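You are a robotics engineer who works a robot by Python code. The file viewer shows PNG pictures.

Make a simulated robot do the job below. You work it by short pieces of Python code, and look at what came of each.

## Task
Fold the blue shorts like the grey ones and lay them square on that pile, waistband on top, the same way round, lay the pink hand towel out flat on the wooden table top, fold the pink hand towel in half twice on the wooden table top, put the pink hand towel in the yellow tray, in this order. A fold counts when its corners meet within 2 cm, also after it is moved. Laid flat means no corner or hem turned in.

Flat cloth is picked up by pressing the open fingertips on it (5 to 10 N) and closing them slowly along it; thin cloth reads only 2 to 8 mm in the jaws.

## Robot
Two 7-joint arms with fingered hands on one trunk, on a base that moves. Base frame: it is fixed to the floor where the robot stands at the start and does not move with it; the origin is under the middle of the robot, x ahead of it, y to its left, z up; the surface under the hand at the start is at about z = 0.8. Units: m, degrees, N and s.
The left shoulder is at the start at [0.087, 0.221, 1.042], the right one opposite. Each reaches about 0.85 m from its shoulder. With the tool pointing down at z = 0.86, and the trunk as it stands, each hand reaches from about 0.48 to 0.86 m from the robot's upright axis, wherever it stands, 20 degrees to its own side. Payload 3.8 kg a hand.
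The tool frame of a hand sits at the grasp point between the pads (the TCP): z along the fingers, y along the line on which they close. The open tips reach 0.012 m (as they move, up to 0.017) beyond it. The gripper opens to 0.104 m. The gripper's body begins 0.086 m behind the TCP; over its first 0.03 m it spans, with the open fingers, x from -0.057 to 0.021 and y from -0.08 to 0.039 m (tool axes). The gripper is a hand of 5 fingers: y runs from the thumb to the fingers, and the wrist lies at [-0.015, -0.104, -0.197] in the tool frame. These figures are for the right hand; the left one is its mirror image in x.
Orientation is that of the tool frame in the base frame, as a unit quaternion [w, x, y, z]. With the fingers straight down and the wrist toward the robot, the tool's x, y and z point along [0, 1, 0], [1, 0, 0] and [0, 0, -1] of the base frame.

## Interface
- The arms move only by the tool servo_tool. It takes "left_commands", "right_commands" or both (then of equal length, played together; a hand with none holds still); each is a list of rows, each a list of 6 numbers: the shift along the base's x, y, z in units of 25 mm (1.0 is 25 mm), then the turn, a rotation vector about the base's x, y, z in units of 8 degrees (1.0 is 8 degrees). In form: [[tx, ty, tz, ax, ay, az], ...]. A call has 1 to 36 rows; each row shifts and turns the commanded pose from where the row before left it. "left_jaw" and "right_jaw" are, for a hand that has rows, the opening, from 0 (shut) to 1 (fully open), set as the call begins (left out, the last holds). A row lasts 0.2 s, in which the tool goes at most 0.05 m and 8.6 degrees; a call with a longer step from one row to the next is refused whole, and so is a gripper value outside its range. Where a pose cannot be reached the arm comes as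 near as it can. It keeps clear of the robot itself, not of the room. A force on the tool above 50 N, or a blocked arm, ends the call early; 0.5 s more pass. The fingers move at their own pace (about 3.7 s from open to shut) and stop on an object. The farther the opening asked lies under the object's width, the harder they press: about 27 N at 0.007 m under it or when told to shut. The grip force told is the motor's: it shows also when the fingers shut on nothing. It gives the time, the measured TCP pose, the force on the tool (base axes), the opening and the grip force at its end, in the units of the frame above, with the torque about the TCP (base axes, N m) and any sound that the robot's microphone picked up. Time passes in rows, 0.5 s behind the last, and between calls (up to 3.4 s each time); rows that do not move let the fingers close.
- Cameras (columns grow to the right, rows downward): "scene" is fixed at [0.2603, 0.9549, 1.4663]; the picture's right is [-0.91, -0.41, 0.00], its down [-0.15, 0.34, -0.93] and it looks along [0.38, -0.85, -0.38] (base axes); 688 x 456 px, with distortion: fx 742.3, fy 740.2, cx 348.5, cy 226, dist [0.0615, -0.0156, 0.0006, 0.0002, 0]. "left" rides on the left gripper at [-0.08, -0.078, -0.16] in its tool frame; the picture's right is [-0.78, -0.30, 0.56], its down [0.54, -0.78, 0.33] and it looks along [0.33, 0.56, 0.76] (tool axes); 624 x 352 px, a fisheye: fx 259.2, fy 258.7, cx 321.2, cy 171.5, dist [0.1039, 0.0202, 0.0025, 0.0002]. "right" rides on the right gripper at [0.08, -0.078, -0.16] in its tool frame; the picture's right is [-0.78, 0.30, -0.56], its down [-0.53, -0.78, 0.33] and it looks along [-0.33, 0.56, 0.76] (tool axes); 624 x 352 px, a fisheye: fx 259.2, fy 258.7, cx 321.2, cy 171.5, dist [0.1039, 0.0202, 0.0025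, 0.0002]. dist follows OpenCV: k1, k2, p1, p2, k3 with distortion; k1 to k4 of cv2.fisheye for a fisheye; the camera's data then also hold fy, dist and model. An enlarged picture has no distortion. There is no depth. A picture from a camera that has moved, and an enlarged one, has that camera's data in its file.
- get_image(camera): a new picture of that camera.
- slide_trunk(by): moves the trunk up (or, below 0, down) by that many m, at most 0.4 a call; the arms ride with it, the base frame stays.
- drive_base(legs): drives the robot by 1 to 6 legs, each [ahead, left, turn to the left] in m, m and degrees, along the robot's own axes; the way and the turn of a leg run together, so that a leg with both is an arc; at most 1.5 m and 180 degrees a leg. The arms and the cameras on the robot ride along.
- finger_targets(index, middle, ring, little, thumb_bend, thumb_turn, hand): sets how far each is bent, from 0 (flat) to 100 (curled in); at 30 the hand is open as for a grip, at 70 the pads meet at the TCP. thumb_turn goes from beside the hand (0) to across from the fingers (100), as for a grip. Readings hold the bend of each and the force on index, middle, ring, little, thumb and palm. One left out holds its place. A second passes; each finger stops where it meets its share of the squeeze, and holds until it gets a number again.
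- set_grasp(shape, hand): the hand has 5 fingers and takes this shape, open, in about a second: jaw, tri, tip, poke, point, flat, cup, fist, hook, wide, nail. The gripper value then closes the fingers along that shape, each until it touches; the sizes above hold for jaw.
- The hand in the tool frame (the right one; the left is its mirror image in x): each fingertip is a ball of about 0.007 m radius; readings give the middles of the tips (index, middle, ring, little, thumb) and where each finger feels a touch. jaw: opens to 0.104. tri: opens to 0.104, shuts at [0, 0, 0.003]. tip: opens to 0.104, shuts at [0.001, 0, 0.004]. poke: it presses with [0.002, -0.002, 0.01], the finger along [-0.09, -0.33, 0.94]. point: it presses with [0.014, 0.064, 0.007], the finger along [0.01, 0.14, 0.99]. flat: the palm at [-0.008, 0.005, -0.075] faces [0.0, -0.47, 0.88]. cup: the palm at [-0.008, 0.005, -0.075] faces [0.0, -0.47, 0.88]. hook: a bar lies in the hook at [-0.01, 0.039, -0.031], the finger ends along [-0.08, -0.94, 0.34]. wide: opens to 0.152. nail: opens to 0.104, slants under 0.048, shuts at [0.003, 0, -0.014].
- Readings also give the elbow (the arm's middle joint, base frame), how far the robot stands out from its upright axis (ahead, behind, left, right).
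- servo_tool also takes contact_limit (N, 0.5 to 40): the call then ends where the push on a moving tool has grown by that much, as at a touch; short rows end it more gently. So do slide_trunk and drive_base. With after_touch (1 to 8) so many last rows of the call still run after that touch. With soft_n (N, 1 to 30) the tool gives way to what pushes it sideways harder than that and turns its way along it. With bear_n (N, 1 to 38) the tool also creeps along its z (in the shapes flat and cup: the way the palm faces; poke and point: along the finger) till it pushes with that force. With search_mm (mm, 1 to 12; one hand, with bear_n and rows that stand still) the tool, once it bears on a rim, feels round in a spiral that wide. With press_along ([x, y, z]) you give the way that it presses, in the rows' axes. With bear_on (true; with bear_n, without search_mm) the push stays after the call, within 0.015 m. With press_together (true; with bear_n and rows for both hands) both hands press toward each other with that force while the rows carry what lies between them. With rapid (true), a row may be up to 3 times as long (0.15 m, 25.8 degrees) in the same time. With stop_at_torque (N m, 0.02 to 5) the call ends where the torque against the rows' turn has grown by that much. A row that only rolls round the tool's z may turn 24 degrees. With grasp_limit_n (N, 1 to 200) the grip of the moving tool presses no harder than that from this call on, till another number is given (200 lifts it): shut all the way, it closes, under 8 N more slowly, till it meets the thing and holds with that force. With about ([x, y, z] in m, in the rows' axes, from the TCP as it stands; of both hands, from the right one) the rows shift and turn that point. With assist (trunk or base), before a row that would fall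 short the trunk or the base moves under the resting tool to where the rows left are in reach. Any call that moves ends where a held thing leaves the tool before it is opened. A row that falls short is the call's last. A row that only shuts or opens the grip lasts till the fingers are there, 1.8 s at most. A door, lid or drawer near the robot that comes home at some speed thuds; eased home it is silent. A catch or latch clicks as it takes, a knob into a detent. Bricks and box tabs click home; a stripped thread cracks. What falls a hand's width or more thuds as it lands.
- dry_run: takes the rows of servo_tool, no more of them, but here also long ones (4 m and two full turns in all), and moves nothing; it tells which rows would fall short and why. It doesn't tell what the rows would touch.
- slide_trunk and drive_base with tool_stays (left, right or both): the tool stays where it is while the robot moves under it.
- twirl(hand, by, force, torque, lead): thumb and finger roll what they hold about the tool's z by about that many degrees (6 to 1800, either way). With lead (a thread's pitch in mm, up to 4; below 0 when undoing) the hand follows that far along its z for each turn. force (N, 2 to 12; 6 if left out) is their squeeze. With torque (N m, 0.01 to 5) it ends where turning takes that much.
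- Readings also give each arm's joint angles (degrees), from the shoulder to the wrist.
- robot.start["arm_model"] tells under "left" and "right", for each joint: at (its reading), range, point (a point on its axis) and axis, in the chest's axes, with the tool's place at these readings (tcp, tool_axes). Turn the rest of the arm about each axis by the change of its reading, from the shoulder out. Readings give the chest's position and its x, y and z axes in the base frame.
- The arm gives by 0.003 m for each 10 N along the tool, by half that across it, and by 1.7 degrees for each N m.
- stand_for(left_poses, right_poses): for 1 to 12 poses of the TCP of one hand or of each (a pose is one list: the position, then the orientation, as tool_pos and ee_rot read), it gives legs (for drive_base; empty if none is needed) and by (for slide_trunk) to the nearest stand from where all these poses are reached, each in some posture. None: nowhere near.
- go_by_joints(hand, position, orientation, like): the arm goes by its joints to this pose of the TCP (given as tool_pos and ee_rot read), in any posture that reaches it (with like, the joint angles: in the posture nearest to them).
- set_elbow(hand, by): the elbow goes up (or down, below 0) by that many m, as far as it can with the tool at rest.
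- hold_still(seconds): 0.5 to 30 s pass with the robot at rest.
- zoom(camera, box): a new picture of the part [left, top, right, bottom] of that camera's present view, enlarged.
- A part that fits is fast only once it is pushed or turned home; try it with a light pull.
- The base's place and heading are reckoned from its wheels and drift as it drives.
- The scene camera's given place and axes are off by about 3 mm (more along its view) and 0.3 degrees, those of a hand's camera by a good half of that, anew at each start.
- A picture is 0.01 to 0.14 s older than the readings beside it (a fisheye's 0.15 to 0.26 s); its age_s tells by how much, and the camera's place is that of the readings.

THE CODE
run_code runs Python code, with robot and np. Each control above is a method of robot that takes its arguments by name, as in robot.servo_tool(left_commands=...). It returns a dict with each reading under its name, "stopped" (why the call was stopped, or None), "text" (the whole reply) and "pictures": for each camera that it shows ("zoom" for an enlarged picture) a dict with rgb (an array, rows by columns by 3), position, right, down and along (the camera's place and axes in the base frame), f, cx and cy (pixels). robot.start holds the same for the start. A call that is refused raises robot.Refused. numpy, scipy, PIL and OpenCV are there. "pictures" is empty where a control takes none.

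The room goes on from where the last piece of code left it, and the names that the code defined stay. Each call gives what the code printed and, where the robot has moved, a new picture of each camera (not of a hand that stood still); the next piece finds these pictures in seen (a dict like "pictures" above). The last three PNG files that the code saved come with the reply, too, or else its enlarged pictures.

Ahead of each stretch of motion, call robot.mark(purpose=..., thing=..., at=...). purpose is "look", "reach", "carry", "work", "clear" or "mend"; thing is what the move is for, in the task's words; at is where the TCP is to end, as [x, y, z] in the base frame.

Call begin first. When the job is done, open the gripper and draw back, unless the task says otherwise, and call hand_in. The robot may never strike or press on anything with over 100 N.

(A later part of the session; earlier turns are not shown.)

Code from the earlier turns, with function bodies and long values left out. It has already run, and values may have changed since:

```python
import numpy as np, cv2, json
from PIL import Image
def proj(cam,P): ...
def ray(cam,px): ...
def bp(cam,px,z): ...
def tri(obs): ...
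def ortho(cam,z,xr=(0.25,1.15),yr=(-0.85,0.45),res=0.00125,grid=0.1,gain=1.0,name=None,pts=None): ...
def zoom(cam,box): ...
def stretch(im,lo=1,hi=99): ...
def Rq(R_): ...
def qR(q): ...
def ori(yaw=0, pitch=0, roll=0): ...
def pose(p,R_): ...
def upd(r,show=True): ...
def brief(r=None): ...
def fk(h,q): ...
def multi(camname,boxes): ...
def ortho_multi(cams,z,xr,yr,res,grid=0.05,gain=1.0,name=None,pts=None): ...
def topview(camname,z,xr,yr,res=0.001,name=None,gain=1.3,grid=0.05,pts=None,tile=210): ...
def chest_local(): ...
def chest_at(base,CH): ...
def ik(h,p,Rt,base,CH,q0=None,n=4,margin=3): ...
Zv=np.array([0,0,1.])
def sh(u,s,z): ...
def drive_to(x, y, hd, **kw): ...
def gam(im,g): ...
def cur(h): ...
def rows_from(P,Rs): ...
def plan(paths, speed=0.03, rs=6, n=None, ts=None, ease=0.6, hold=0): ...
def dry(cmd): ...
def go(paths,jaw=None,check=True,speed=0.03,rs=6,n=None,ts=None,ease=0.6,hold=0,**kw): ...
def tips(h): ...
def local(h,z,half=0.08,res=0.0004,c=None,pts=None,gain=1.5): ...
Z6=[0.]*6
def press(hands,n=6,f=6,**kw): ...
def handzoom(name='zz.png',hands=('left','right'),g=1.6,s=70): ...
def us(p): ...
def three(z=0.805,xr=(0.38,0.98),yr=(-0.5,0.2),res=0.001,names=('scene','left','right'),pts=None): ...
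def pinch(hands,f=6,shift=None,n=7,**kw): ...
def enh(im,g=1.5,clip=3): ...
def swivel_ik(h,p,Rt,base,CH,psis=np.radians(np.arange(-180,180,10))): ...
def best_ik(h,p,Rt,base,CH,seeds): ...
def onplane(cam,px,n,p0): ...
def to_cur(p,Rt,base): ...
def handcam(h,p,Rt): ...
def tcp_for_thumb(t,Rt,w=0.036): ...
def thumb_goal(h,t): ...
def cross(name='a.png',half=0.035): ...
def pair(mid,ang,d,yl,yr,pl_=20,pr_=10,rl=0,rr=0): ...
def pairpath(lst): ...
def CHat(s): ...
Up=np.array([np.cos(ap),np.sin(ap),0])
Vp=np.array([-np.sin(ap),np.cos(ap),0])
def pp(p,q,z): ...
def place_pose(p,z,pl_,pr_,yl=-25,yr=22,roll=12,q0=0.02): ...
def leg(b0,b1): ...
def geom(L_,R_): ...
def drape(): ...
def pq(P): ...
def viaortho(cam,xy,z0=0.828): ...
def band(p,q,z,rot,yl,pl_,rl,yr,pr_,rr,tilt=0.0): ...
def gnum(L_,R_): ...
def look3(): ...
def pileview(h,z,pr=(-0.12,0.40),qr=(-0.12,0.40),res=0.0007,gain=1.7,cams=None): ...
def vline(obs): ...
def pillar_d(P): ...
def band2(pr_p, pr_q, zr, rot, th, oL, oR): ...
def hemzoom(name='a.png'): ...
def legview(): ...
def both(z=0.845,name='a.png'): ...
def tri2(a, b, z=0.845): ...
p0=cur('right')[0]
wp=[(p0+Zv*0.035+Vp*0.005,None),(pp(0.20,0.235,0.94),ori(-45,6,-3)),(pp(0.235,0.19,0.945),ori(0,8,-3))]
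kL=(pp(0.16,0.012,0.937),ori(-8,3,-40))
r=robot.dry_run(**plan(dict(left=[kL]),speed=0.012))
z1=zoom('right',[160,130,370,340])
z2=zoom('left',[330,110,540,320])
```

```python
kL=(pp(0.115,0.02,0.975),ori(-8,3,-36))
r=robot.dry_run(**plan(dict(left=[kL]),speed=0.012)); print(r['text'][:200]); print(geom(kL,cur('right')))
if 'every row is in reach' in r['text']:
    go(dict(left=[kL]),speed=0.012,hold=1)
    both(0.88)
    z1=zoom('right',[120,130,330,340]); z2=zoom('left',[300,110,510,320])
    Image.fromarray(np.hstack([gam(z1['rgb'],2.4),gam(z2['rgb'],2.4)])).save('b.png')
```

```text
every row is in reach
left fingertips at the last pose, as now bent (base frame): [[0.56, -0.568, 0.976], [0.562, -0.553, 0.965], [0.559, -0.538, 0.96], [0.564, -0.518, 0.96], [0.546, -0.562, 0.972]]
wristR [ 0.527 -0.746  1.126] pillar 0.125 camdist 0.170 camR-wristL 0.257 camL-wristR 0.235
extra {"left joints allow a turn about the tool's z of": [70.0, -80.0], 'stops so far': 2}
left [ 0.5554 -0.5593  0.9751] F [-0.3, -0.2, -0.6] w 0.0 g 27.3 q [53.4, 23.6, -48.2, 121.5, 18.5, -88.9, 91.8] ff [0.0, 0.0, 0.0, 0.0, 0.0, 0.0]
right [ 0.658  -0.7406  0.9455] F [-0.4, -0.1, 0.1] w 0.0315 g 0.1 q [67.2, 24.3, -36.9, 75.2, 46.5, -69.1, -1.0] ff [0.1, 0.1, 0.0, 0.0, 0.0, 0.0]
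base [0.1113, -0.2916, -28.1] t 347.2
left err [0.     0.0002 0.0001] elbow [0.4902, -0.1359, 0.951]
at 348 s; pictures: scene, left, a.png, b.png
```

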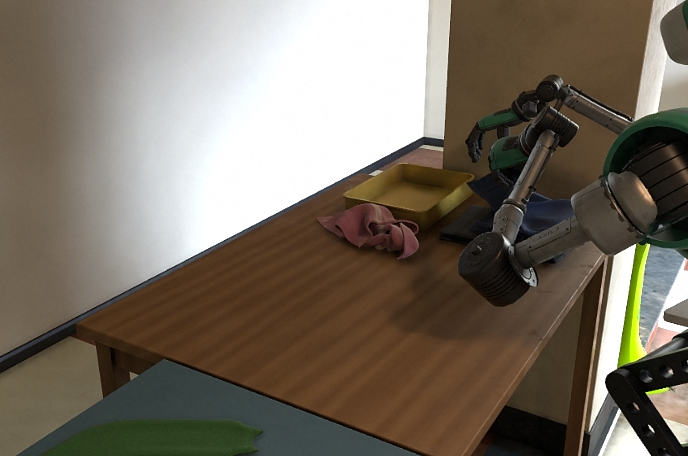

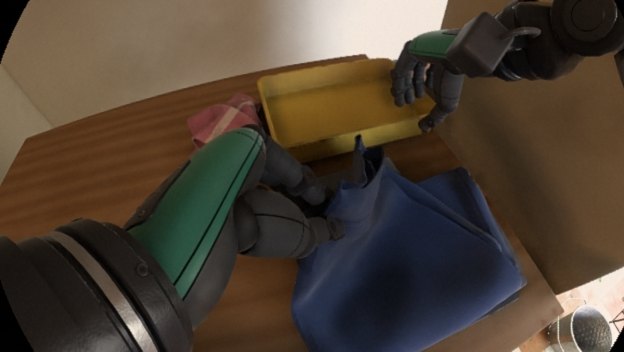

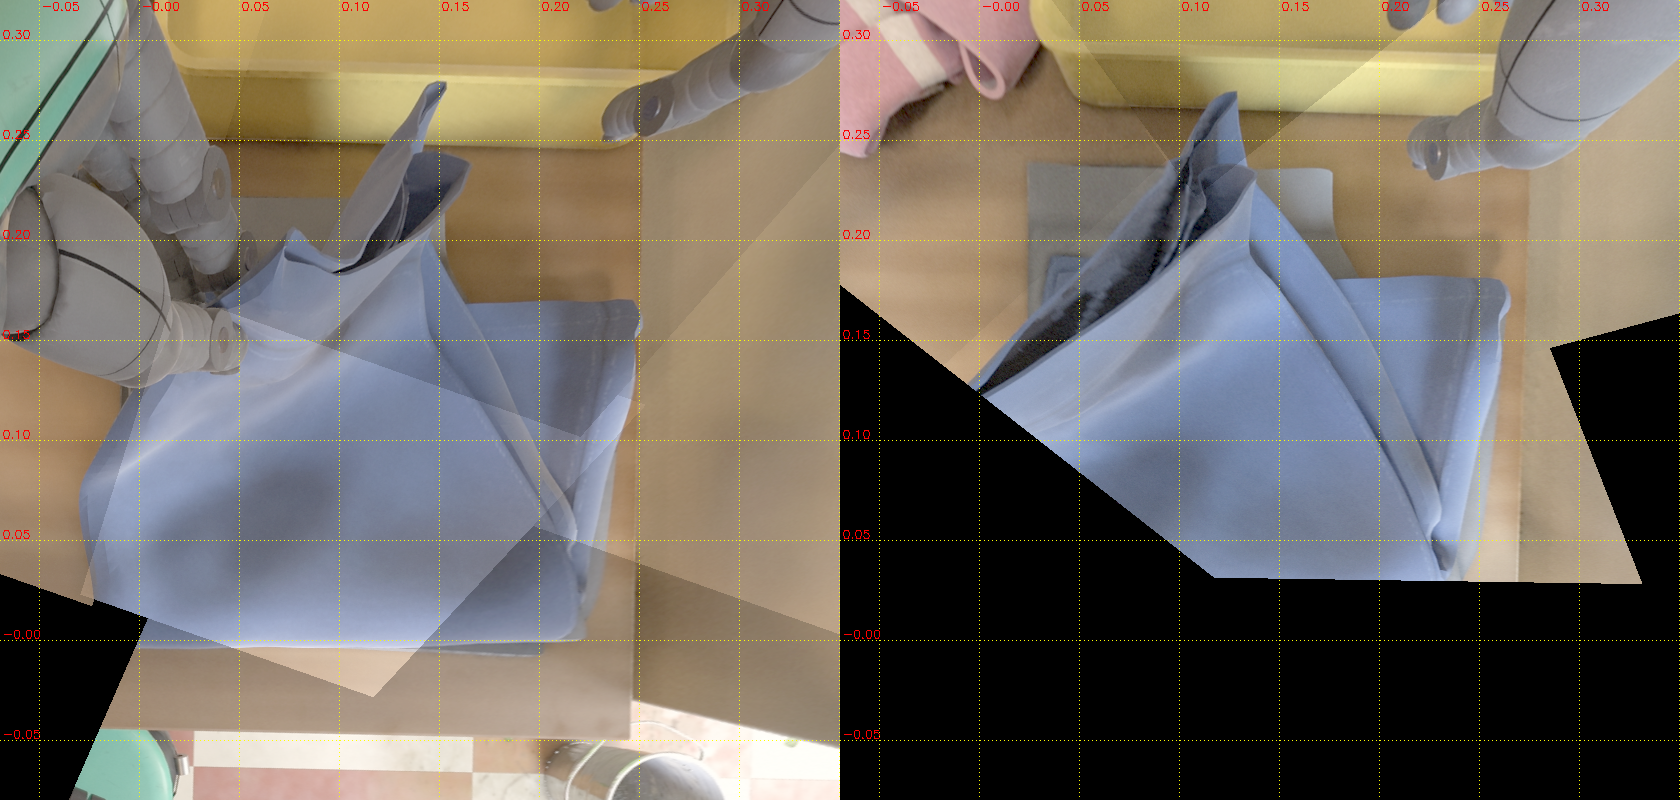

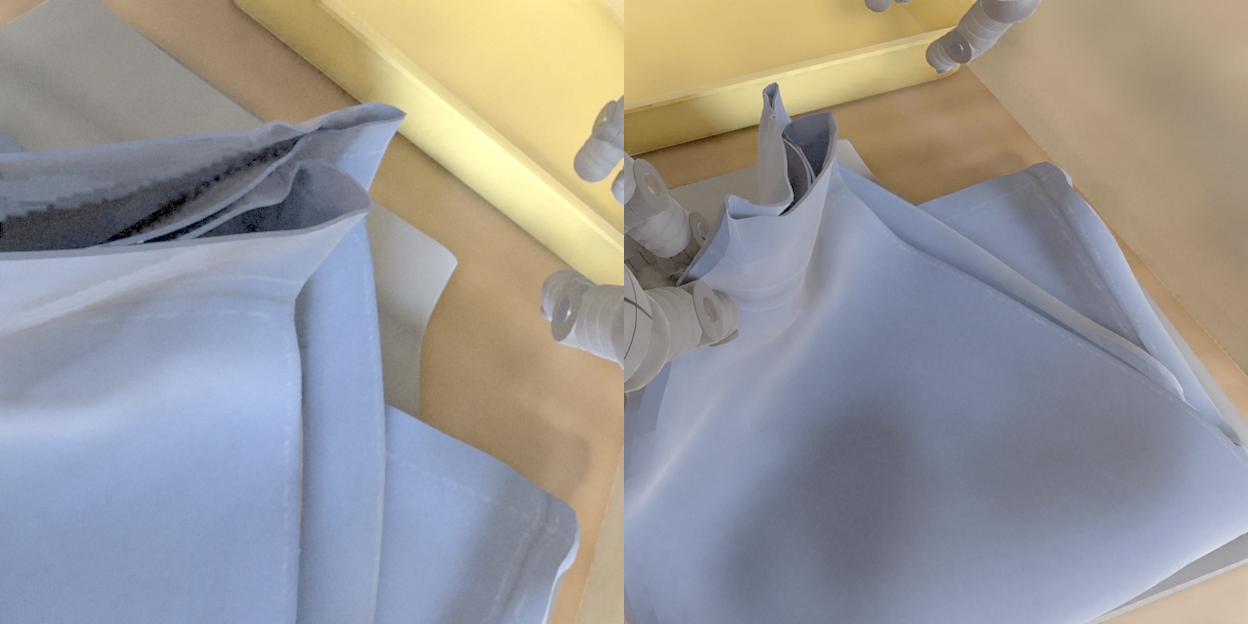

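```python
cr=robot.get_image(camera='right')['pictures']['right']; cl=robot.get_image(camera='left')['pictures']['left']
for a_,b_ in [((210,113),(367,207)),((152,84),(404,116))]:
    P,res=tri([(z2,a_),(z1,b_)]); print(pq(P),round(P[2],4),np.round(res,4))
RR=ori(2,0,10)
g=pp(0.236,0.124,0.884)
paths=dict(right=[(g+Zv*0.05-Vp*0.02,RR),(g,RR)])
r=robot.dry_run(**plan(paths,speed=0.015)); print(r['text'][:100]); print(geom(cur('left'),(g,RR)))
robot.mark(purpose='reach',thing='blue shorts',at=[float(v) for v in g])
go(dict(right=[(g+Zv*0.05-Vp*0.02,RR)]),speed=0.015,jaw=dict(right=0.58),hold=2)
go(dict(right=[(g,RR)]),speed=0.012,contact_limit=4)
z1=zoom('right',[230,130,400,300]); z2=zoom('left',[300,80,450,230])
Image.fromarray(np.hstack([gam(z1['rgb'],2.4),gam(z2['rgb'],2.4)])).save('b.png')
```

```text
[0.214 0.132] 0.9165 [0. 0.]
[0.264 0.126] 0.8928 [0.0003 0.0003]
every row is in reach
right fingertips at the last pose, as now bent (base frame): [[0.688, -0.668, 
wristR [ 0.563 -0.728  1.075] pillar 0.148 camdist 0.181 camR-wristL 0.251 camL-wristR 0.239
extra {'left_mean force': [-0.16, -0.14, -0.53], 'right_mean force': [-0.21, 0.1, 0.15], "right joints allow a turn about the tool's z of": [100.0, -40.0], 'stops so far': 2}
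left [ 0.5555 -0.5593  0.9753] F [-0.2, -0.1, -0.6] w 0.0 g 26.6 q [53.4, 23.6, -48.1, 121.5, 18.5, -88.9, 91.8] ff [0.1, 0.0, 0.0, 0.0, 0.1, 0.0]
right [ 0.6625 -0.6947  0.934 ] F [-0.3, 0.0, 0.2] w 0.0579 g 0.0 q [71.2, 17.3, -35.6, 63.6, 55.0, -76.0, -2.8] ff [0.0, 0.1, 0.1, 0.1, 0.0, 0.0]
base [0.1113, -0.2916, -28.1] t 349.6
right err [-0.0007  0.0004  0.    ] elbow [0.2499, -0.6999, 1.024]
extra {"right joints allow a turn about the tool's z of": [100.0, -40.0], 'stops so far': 2}
left [ 0.5556 -0.5592  0.9752] F [-0.2, -0.2, -0.5] w 0.0 g 26.9 q [53.4, 23.6, -48.1, 121.5, 18.5, -88.9, 91.8] ff [0.1, 0.0, 0.1, 0.0, 0.0, 0.0]
right [ 0.6659 -0.6757  0.8833] F [-0.2, 0.2, 0.1] w 0.0579 g 0.0 q [66.7, 16.9, -38.6, 64.3, 53.9, -70.4, -1.8] ff [0.1, 0.0, 0.0, 0.0, 0.0, 0.0]
base [0.1113, -0.2916, -28.1] t 352.1
right err [ 0.0006 -0.0005 -0.0007] elbow [0.244, -0.6919, 1.002]
at 352 s; pictures: scene, right, b.png
```

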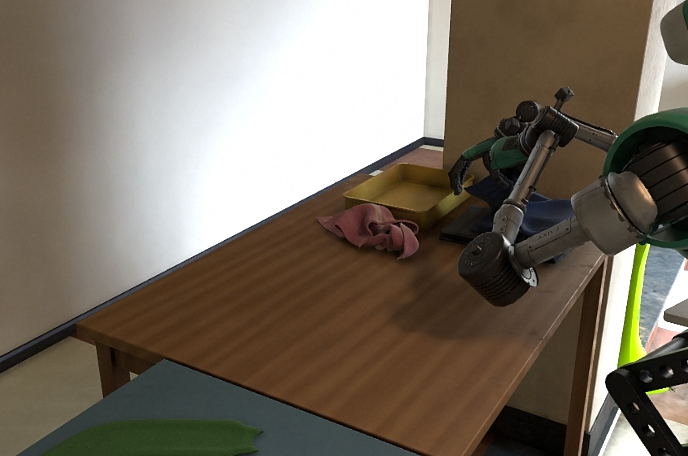

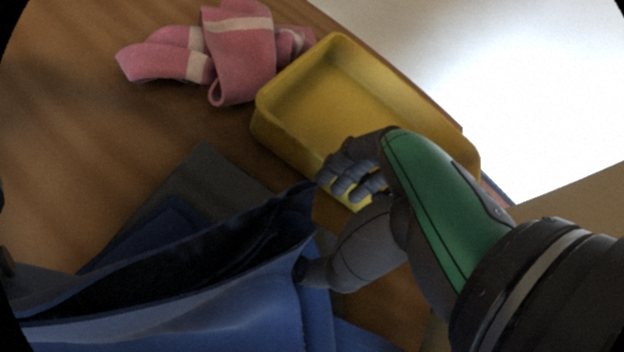

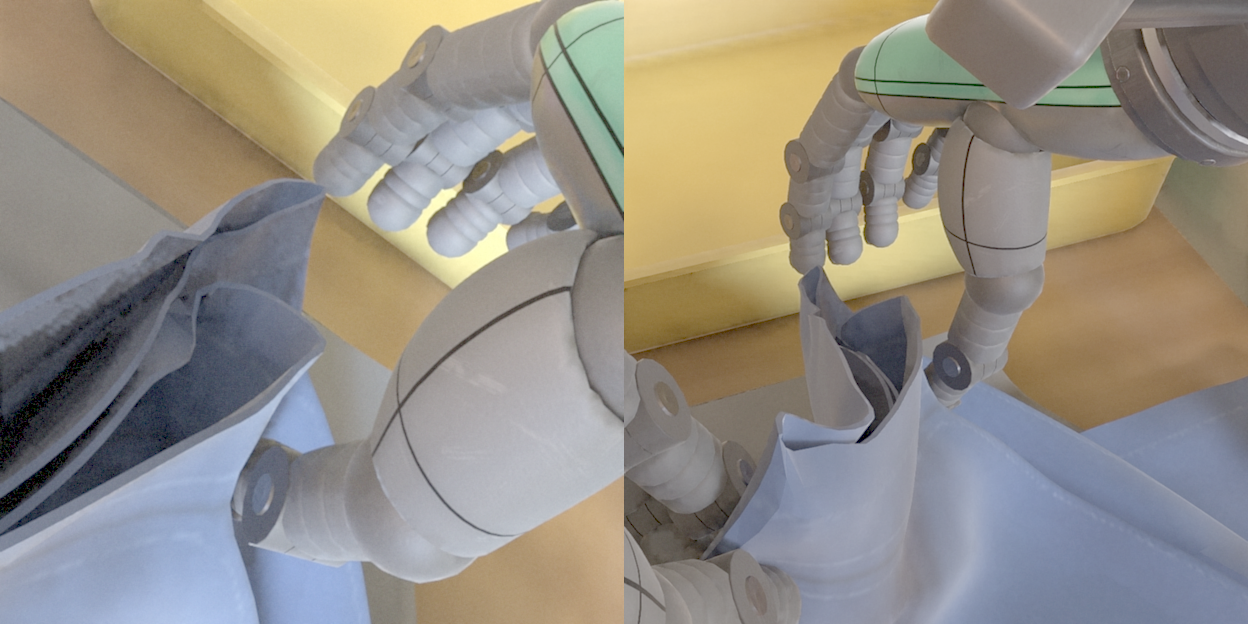

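```python
RR=ori(3,-9,10)
g=pp(0.232,0.110,0.895)
paths=dict(right=[(pp(0.231,0.122,0.895),RR),(g,RR)])
r=robot.dry_run(**plan(paths,speed=0.008)); print(r['text'][:200])
if 'every row is in reach' in r['text']:
    go(paths,speed=0.008,jaw=dict(right=0.7),hold=1)
    print([ (pq(t).tolist(),round(t[2],4)) for t in tips('right')])
    z1=zoom('right',[230,130,400,300]); z2=zoom('left',[300,80,450,230])
    Image.fromarray(np.hstack([gam(z1['rgb'],2.4),gam(z2['rgb'],2.4)])).save('b.png')
```

```text
every row is in reach
right fingertips at the last pose, as now bent (base frame): [[0.698, -0.652, 0.887], [0.698, -0.669, 0.884], [0.699, -0.687, 0.885], [0.705, -0.703, 0.894], [0.624, -0.662, 0.89
extra {"right joints allow a turn about the tool's z of": [80.0, -30.0], 'stops so far': 2}
left [ 0.5556 -0.5592  0.9752] F [-0.2, 0.0, -0.2] w 0.0 g 27.2 q [53.4, 23.6, -48.1, 121.5, 18.5, -88.9, 91.8] ff [0.0, 0.1, 0.0, 0.0, 0.1, 0.0]
right [ 0.6624 -0.6607  0.8948] F [0.1, -0.4, 0.2] w 0.072 g 0.1 q [73.5, 11.9, -40.8, 55.5, 54.3, -78.9, -1.2] ff [0.0, 0.0, 0.1, 0.0, 0.1, 0.0]
base [0.1113, -0.2916, -28.1] t 353.7
right err [-0.0003  0.0002 -0.0002] elbow [0.2719, -0.6779, 1.03]
[([0.272, 0.097], np.float64(0.8853)), ([0.274, 0.114], np.float64(0.8819)), ([0.278, 0.131], np.float64(0.8837)), ([0.285, 0.147], np.float64(0.8939)), ([0.187, 0.115], np.float64(0.8995))]
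at 354 s; pictures: scene, right, b.png
```

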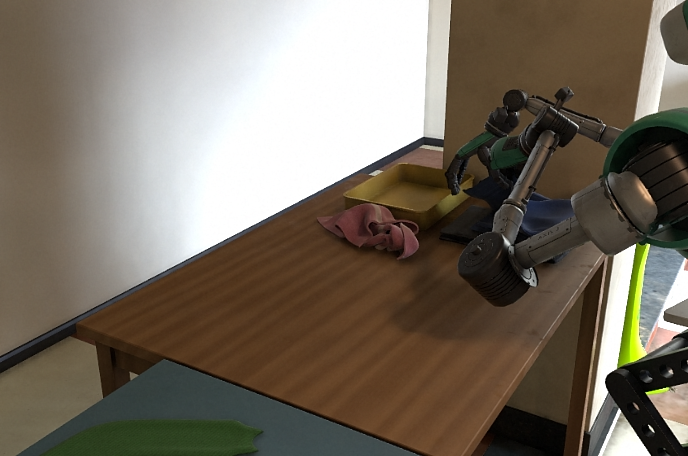

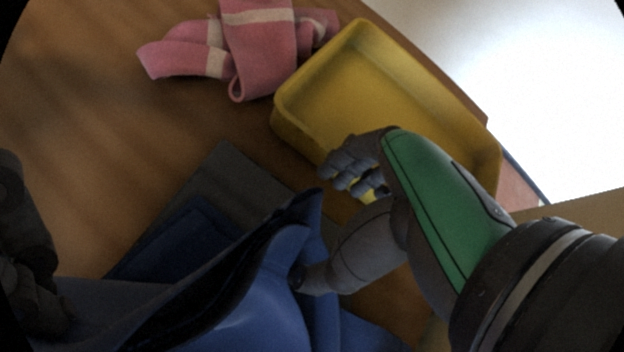

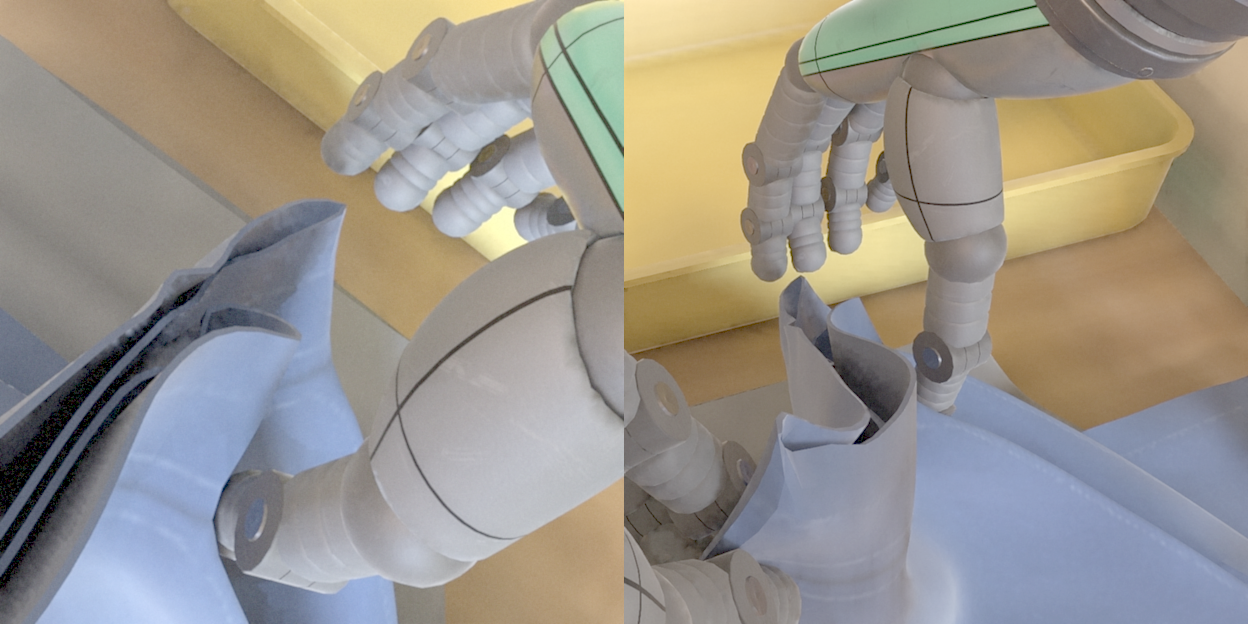

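```python
for a_,b_ in [((235,299),(300,337)),((178,277),(346,206)),((290,375),(170,365))]:
    P,res=tri([(z2,a_),(z1,b_)]); print(pq(P),round(P[2],4),np.round(res,4))
d=(Vp*0.0006-Zv*0.0008)/0.025
r=upd(robot.servo_tool(right_commands=[list(map(float,d))+[0,0,0]]*8+[Z6]*7,right_jaw=0.0))
z1=zoom('right',[230,130,400,300]); z2=zoom('left',[300,80,450,230])
Image.fromarray(np.hstack([gam(z1['rgb'],2.4),gam(z2['rgb'],2.4)])).save('b.png')
```

```text
[0.22  0.103] 0.9151 [0.0009 0.0009]
[0.261 0.103] 0.8849 [0.0011 0.0011]
[0.194 0.096] 0.914 [0.0122 0.0122]
extra {'left_mean force': [-0.21, -0.02, -0.36], 'right_mean force': [0.05, -0.02, 0.05], "right joints allow a turn about the tool's z of": [80.0, -30.0], 'stops so far': 2}
left [ 0.5555 -0.5592  0.9752] F [-0.1, 0.0, -0.2] w 0.0 g 27.5 q [53.4, 23.7, -48.1, 121.5, 18.5, -88.9, 91.8] ff [0.0, 0.0, 0.0, 0.1, 0.0, 0.0]
right [ 0.6627 -0.6559  0.8887] F [0.1, 0.0, 0.0] w 0.0 g 26.9 q [72.8, 11.7, -41.0, 56.0, 53.9, -78.3, -0.7] ff [0.0, 0.0, 0.0, 0.0, 0.0, 0.0]
base [0.1113, -0.2916, -28.1] t 357.5
at 358 s; pictures: scene, right, b.png
```

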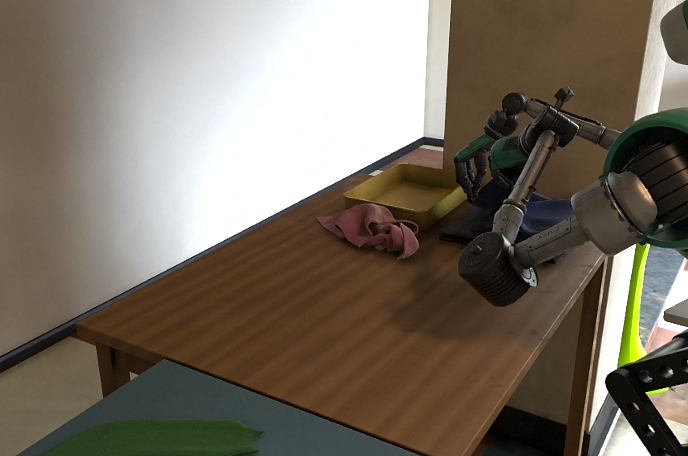

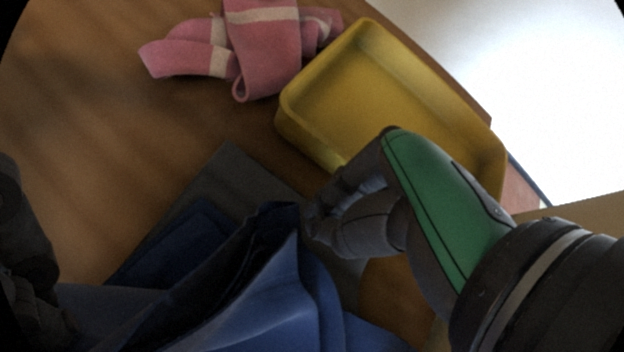

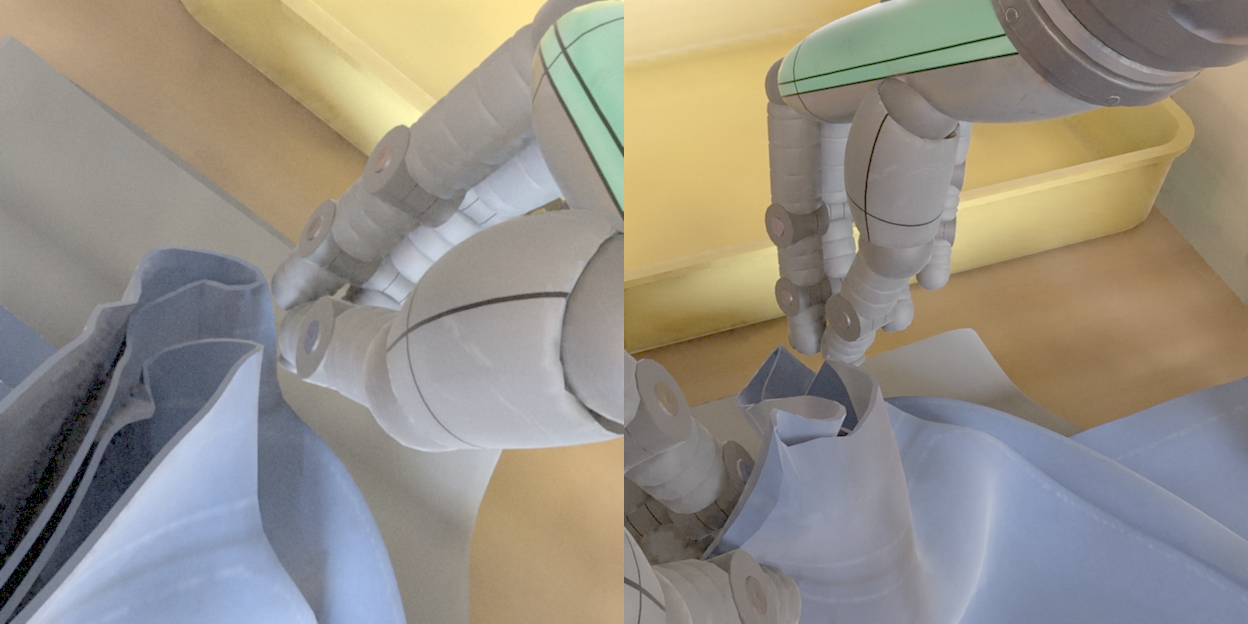

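```python
RR=ori(42,0,5)
wp=[(pp(0.238,0.135,0.905),ori(15,-6,8)),(pp(0.235,0.15,0.945),RR)]
r=robot.dry_run(**plan(dict(right=wp),speed=0.012)); print(r['text'][:200]); print(geom(cur('left'),wp[-1]))
robot.mark(purpose='mend',thing='blue shorts',at=[float(v) for v in wp[-1][0]])
if 'every row is in reach' in r['text']:
    go(dict(right=wp),speed=0.012,jaw=dict(right=0.45),hold=2)
    z1=zoom('right',[190,100,380,290]); z2=zoom('left',[300,80,450,230])
    Image.fromarray(np.hstack([gam(z1['rgb'],2.4),gam(z2['rgb'],2.4)])).save('b.png')
```

```text
every row is in reach
right fingertips at the last pose, as now bent (base frame): [[0.661, -0.692, 0.942], [0.672, -0.708, 0.94], [0.684, -0.719, 0.942], [0.696, -0.73, 0.953], [0.66, -0.704, 0.944]]
wristR [ 0.606 -0.794  1.14 ] pillar 0.088 camdist 0.208 camR-wristL 0.303 camL-wristR 0.306
extra {'left_mean force': [-0.17, -0.08, -0.39], 'right_mean force': [0.11, 0.25, 0.21], "right joints allow a turn about the tool's z of": [130.0, 0.0], 'stops so far': 2}
left [ 0.5556 -0.5593  0.9752] F [-0.2, -0.2, -0.5] w 0.0 g 27.2 q [53.4, 23.7, -48.1, 121.5, 18.5, -88.9, 91.8] ff [0.0, 0.0, 0.0, 0.0, 0.1, 0.0]
right [ 0.6623 -0.7008  0.9449] F [0.0, 0.2, 0.2] w 0.0465 g 0.0 q [89.4, 5.6, -34.1, 23.0, 69.8, -85.1, -59.8] ff [0.0, 0.1, 0.0, 0.0, 0.0, 0.1]
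base [0.1113, -0.2916, -28.1] t 361.8
right err [ 0.0007  0.0002 -0.0001] elbow [0.3039, -0.662, 1.11]
at 362 s; pictures: scene, right, b.png
```

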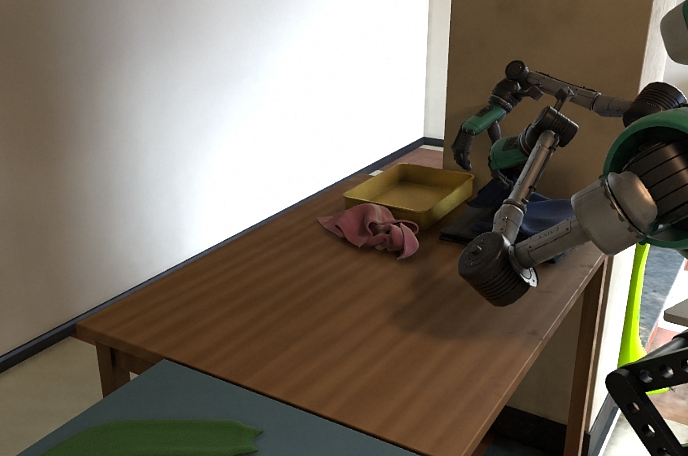

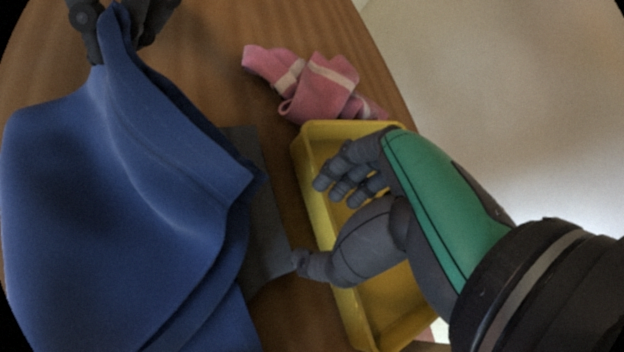

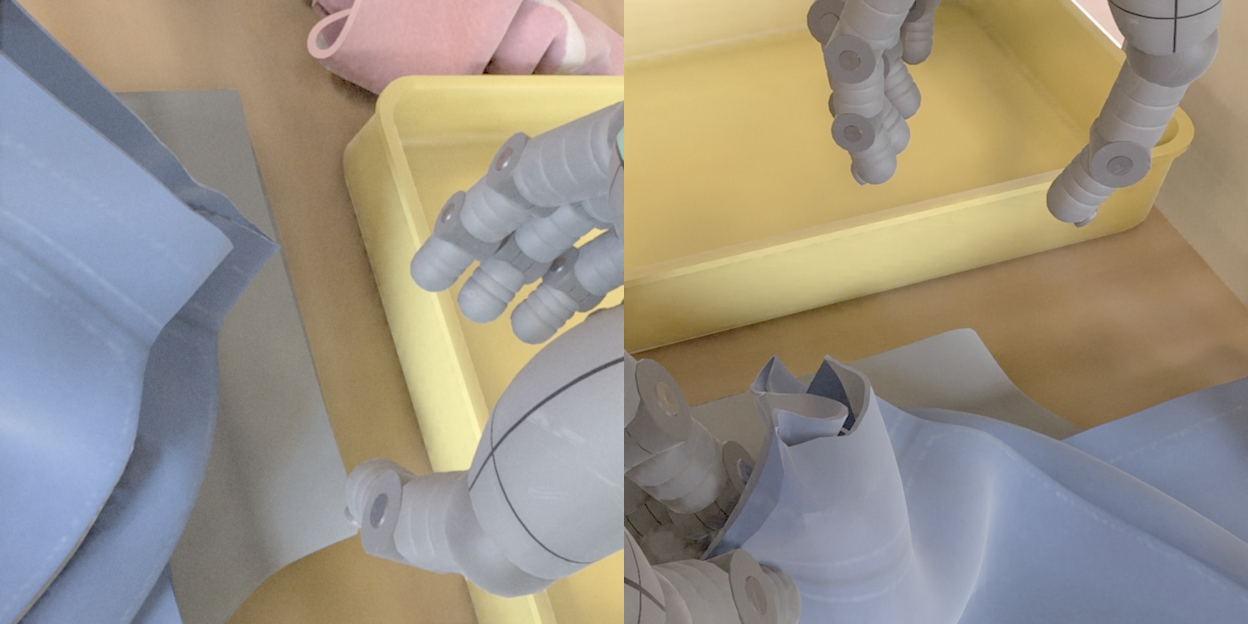

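```python
for a_,b_ in [((202,356),(233,245)),((149,356),(279,246)),((127,386),(205,185)),((262,402),(150,345)),((245,385),(160,185))]:
    P,res=tri([(z2,a_),(z1,b_)]); print(pq(P),round(P[2],4),np.round(res,4))
z3=zoom('scene',[440,150,560,240]); Image.fromarray(gam(z3['rgb'],2.2)).save('b.png')
```

```text
[0.218 0.092] 0.8941 [0.0006 0.0006]
[0.246 0.085] 0.8651 [0.0004 0.0004]
[0.219 0.067] 0.8854 [0.0007 0.0007]
[0.196 0.11 ] 0.8808 [0.0055 0.0055]
[0.187 0.085] 0.925 [0.0056 0.0056]
at 362 s; pictures: b.png
```

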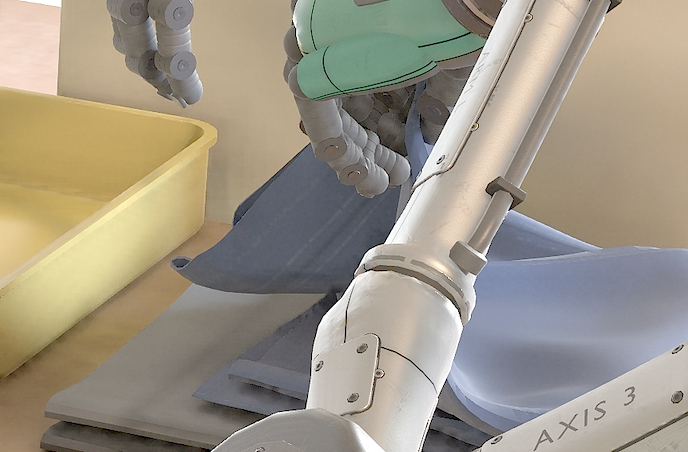

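```python
g=pp(0.218,0.079,0.882)
for o in [(42,-10,0),(40,-8,-6),(38,-5,-6)]:
    RR=ori(*o)
    paths=dict(right=[(g+Zv*0.05+Vp*0.004+Up*0.003,RR),(g,RR)])
    r=robot.dry_run(**plan(paths,speed=0.012)); print(o,r['text'][:200]); print(geom(cur('left'),(g,RR)))
    if 'every row is in reach' in r['text']: break
else: raise SystemExit
go(paths,speed=0.012,jaw=dict(right=0.5),hold=1)
print([ (pq(t).tolist(),round(t[2],4)) for t in tips('right')])
z1=zoom('right',[230,130,400,300]); z2=zoom('left',[280,100,430,250]); z3=zoom('scene',[440,150,540,250])
Image.fromarray(np.hstack([gam(z1['rgb'],2.4),gam(z2['rgb'],2.4)])).save('a.png'); Image.fromarray(gam(z3['rgb'],2.2)).save('b.png')
```

```text
(42, -10, 0) every row is in reach
right fingertips at the last pose, as now bent (base frame): [[0.67, -0.604, 0.873], [0.681, -0.617, 0.873], [0.693, -0.629, 0.877], [0.705, -0.637, 0.888], [0.629, -0.65, 0.884]
wristR [ 0.611 -0.685  1.094] pillar 0.197 camdist 0.154 camR-wristL 0.220 camL-wristR 0.222
extra {"right joints allow a turn about the tool's z of": [70.0, -20.0], 'stops so far': 2}
left [ 0.5556 -0.5592  0.9752] F [-0.1, -0.2, -0.5] w 0.0 g 26.8 q [53.4, 23.6, -48.1, 121.5, 18.5, -88.9, 91.8] ff [0.0, 0.1, 0.0, 0.0, 0.0, 0.1]
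right [ 0.6515 -0.6285  0.8821] F [-0.2, 0.0, 0.4] w 0.0507 g 0.1 q [75.5, 7.8, -43.7, 51.1, 62.0, -83.7, -41.5] ff [0.0, 0.0, 0.0, 0.0, 0.1, 0.1]
base [0.1113, -0.2916, -28.1] t 364.8
right err [-0.0004  0.0001  0.0001] elbow [0.2869, -0.6609, 1.037]
[([0.234, 0.051], np.float64(0.8723)), ([0.247, 0.063], np.float64(0.8725)), ([0.26, 0.074], np.float64(0.8767)), ([0.274, 0.079], np.float64(0.8877)), ([0.195, 0.104], np.float64(0.8852))]
at 365 s; pictures: scene, right, a.png, b.png
```

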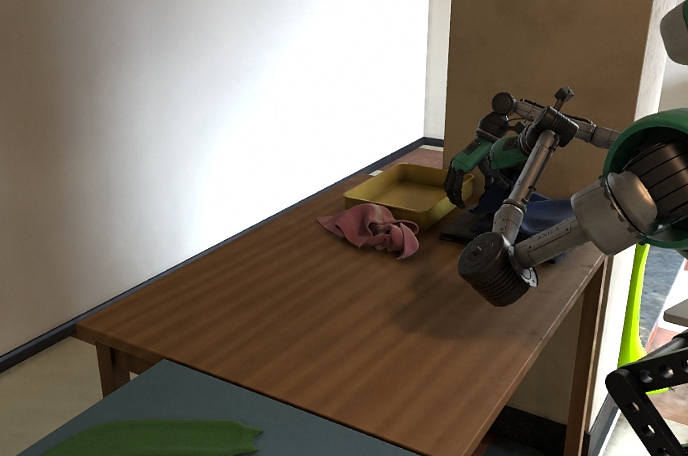

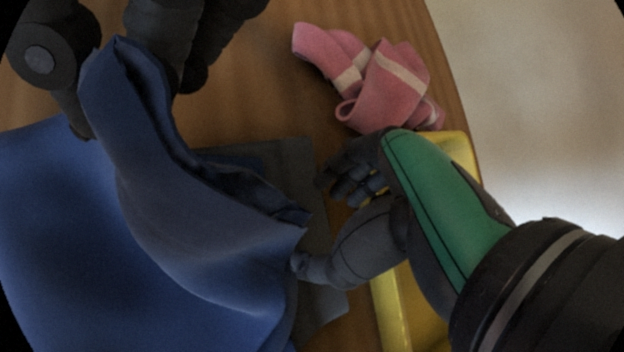

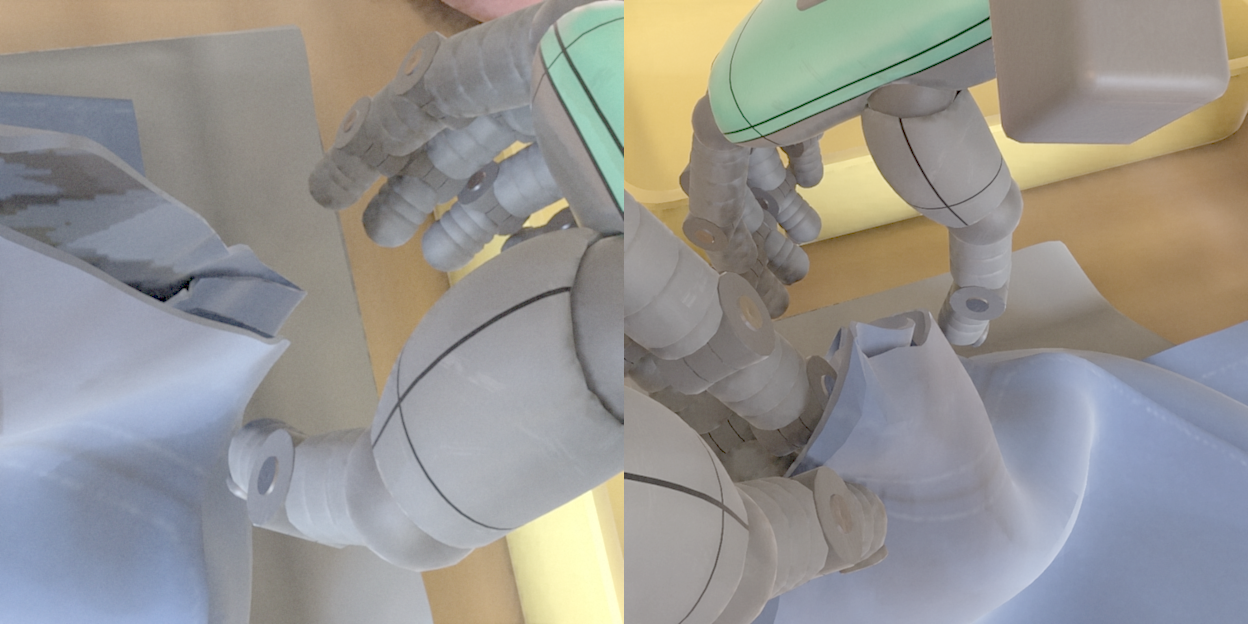

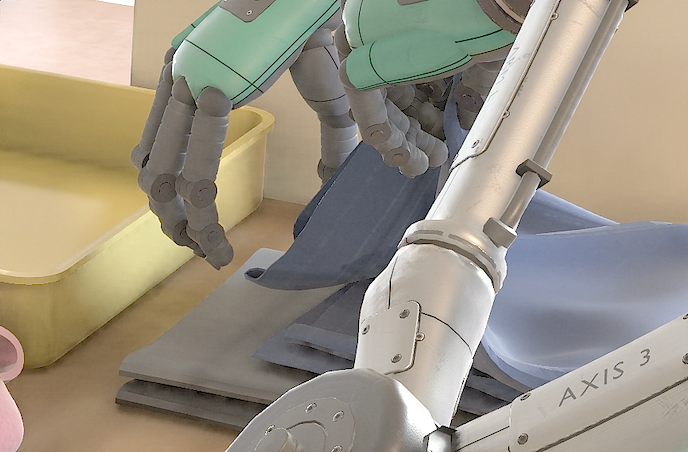

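```python
def scn(P): return P+np.array([0.010,-0.006,0])
for a_,b_ in [((294,238),(288,343)),((246,275),(304,292)),((268,268),(235,247))]:
    P,res=tri([(z3,a_),(z1,b_)]); print(pq(P),round(P[2],4),np.round(res,4))
for t in tips('right'): print(proj(z3,t).round(0),proj(z1,t).round(0))
```

```text
[0.208 0.085] 0.8729 [0.0054 0.0054]
[0.228 0.077] 0.8511 [0.004 0.004]
[0.209 0.061] 0.8624 [0.002 0.002]
[212. 245.] [329. 184.]
[197. 234.] [382. 219.]
[182. 215.] [445. 251.]
[161. 187.] [522. 256.]
[323. 203.] [257. 463.]
at 365 s; pictures: none, as the robot has not moved
```

```python
RR=ori(42,-10,6)
g=pp(0.197,0.066,0.874)
p0=cur('right')[0]
paths=dict(right=[(p0+Zv*0.022+(g-p0)*0.1,RR),(g+Zv*0.032,RR),(g,RR)])
r=robot.dry_run(**plan(paths,speed=0.01)); print(r['text'][:200]); print(geom(cur('left'),(g+Zv*0.03,RR)))
if 'every row is in reach' in r['text']:
    go(paths,speed=0.01,jaw=dict(right=0.55),hold=1)
    print([ (pq(t).tolist(),round(t[2],4)) for t in tips('right')])
    z1=zoom('right',[230,130,400,300]); z2=zoom('left',[280,100,430,250]); z3=zoom('scene',[440,150,540,250])
    Image.fromarray(np.hstack([gam(z1['rgb'],2.4),gam(z2['rgb'],2.4)])).save('a.png'); Image.fromarray(gam(z3['rgb'],2.2)).save('b.png')
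```

```text
every row is in reach
right fingertips at the last pose, as now bent (base frame): [[0.652, -0.588, 0.865], [0.663, -0.601, 0.863], [0.675, -0.613, 0.865], [0.689, -0.621, 0.875], [0.607, -0.637, 0.87
wristR [ 0.605 -0.686  1.113] pillar 0.195 camdist 0.131 camR-wristL 0.207 camL-wristR 0.215
extra {"right joints allow a turn about the tool's z of": [70.0, -20.0], 'stops so far': 2}
left [ 0.5555 -0.5593  0.9751] F [-0.1, -0.2, -0.7] w 0.0 g 27.2 q [53.4, 23.6, -48.1, 121.5, 18.5, -88.9, 91.8] ff [0.0, 0.1, 0.0, 0.0, 0.0, 0.1]
right [ 0.6326 -0.6137  0.8734] F [0.2, 0.1, 0.7] w 0.0561 g 0.2 q [73.0, 8.2, -42.0, 53.1, 63.7, -87.0, -38.3] ff [0.0, 0.1, 0.1, 0.0, 0.0, 0.0]
base [0.1113, -0.2916, -28.1] t 367.2
right err [ 0.0003 -0.0001 -0.0006] elbow [0.282, -0.6609, 1.0261]
[([0.217, 0.036], np.float64(0.864)), ([0.227, 0.048], np.float64(0.8623)), ([0.241, 0.059], np.float64(0.8635)), ([0.256, 0.065], np.float64(0.8735)), ([0.172, 0.093], np.float64(0.8766))]
at 367 s; pictures: scene, right, a.png, b.png
```

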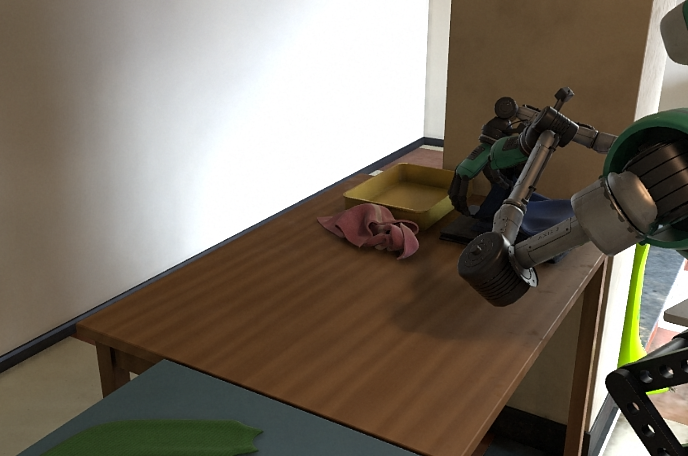

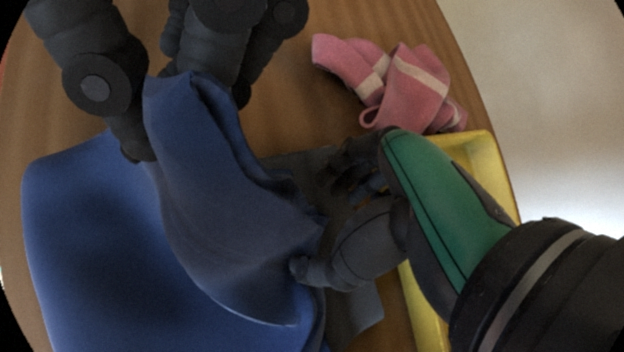

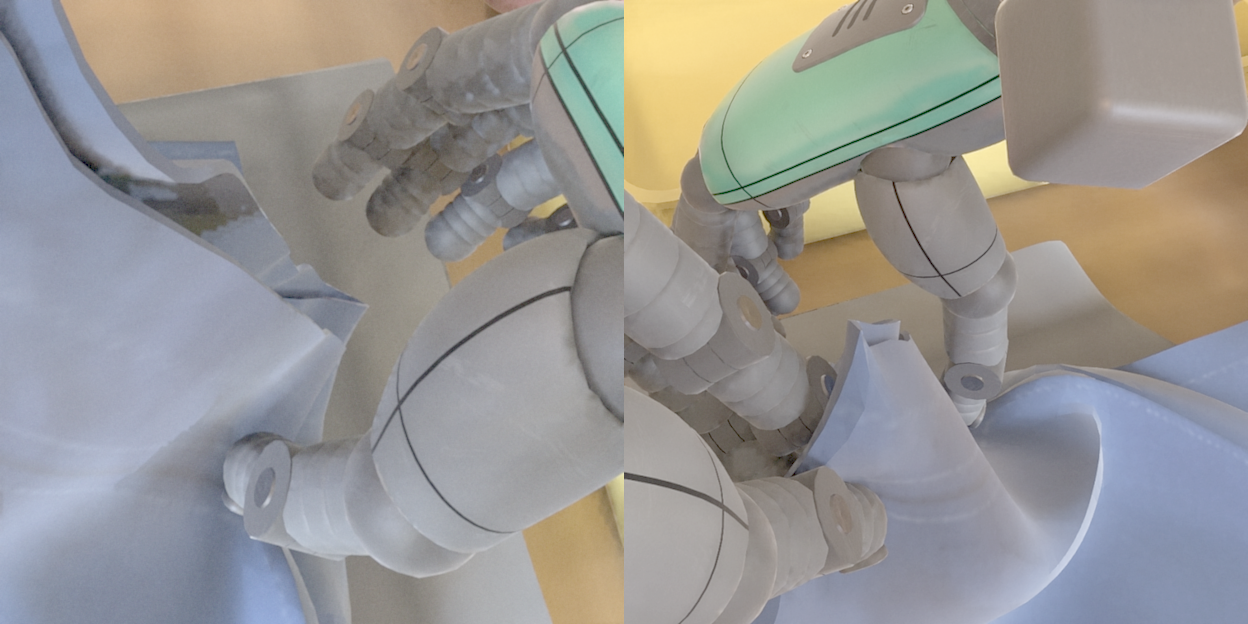

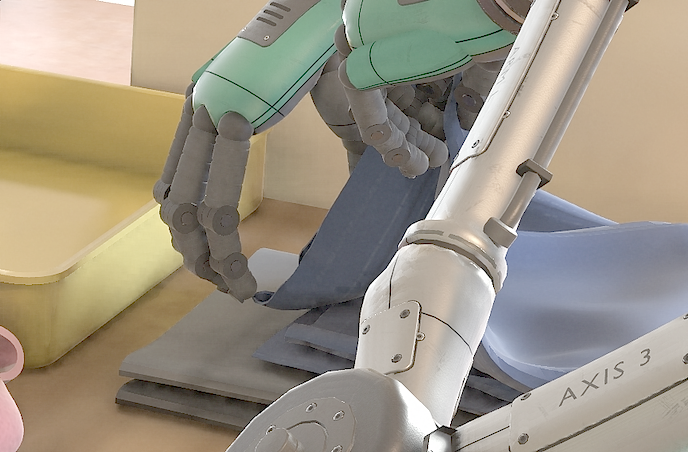

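```python
y=cur('right')[1][:,1].copy(); y[2]=0; y/=np.linalg.norm(y)
d=(-y*0.0006-Zv*0.0009)/0.025
r=upd(robot.servo_tool(right_commands=[list(map(float,d))+[0,0,0]]*8+[Z6]*5,right_jaw=0.0))
za=zoom('right',[230,130,400,300])
p0=cur('right')[0]
go(dict(right=[(p0+Zv*0.03-Vp*0.03-Up*0.005,ori(35,-5,6))]),speed=0.01,hold=1)
z1=zoom('right',[230,130,400,300]); z2=zoom('left',[300,100,450,250]); z3=zoom('scene',[440,150,540,250])
Image.fromarray(np.hstack([gam(za['rgb'],2.4),gam(z1['rgb'],2.4),gam(z2['rgb'],2.4)])).save('a.png'); Image.fromarray(gam(z3['rgb'],2.2)).save('b.png')
```

```text
extra {'left_mean force': [-0.06, -0.08, -0.64], 'right_mean force': [0.24, 0.23, 0.71], "right joints allow a turn about the tool's z of": [60.0, -20.0], 'stops so far': 2}
left [ 0.5556 -0.5592  0.9752] F [0.0, 0.0, -0.7] w 0.0 g 26.9 q [53.4, 23.6, -48.1, 121.5, 18.5, -88.9, 91.8] ff [0.0, 0.0, 0.0, 0.0, 0.0, 0.1]
right [ 0.6295 -0.6169  0.8675] F [0.2, 0.2, 0.6] w 0.0 g 27.3 q [72.1, 8.9, -41.9, 54.0, 63.7, -86.7, -38.6] ff [0.0, 0.1, 0.1, 0.0, 0.0, 0.0]
base [0.1113, -0.2916, -28.1] t 370.1
extra {"right joints allow a turn about the tool's z of": [140.0, -30.0], 'stops so far': 2}
left [ 0.5555 -0.5592  0.9752] F [-0.1, 0.0, -0.2] w 0.0 g 26.8 q [53.4, 23.6, -48.1, 121.5, 18.5, -88.9, 91.8] ff [0.0, 0.0, 0.1, 0.0, 0.1, 0.1]
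right [ 0.6212 -0.6467  0.8963] F [0.1, 0.1, 0.1] w 0.0 g 27.3 q [69.7, 14.9, -37.3, 62.2, 64.9, -86.4, -32.8] ff [0.0, 0.0, 0.0, 0.0, 0.0, 0.0]
base [0.1113, -0.2916, -28.1] t 371.7
right err [-0.0003 -0.0005 -0.0012] elbow [0.2561, -0.6881, 1.0141]
at 372 s; pictures: scene, right, a.png, b.png
```

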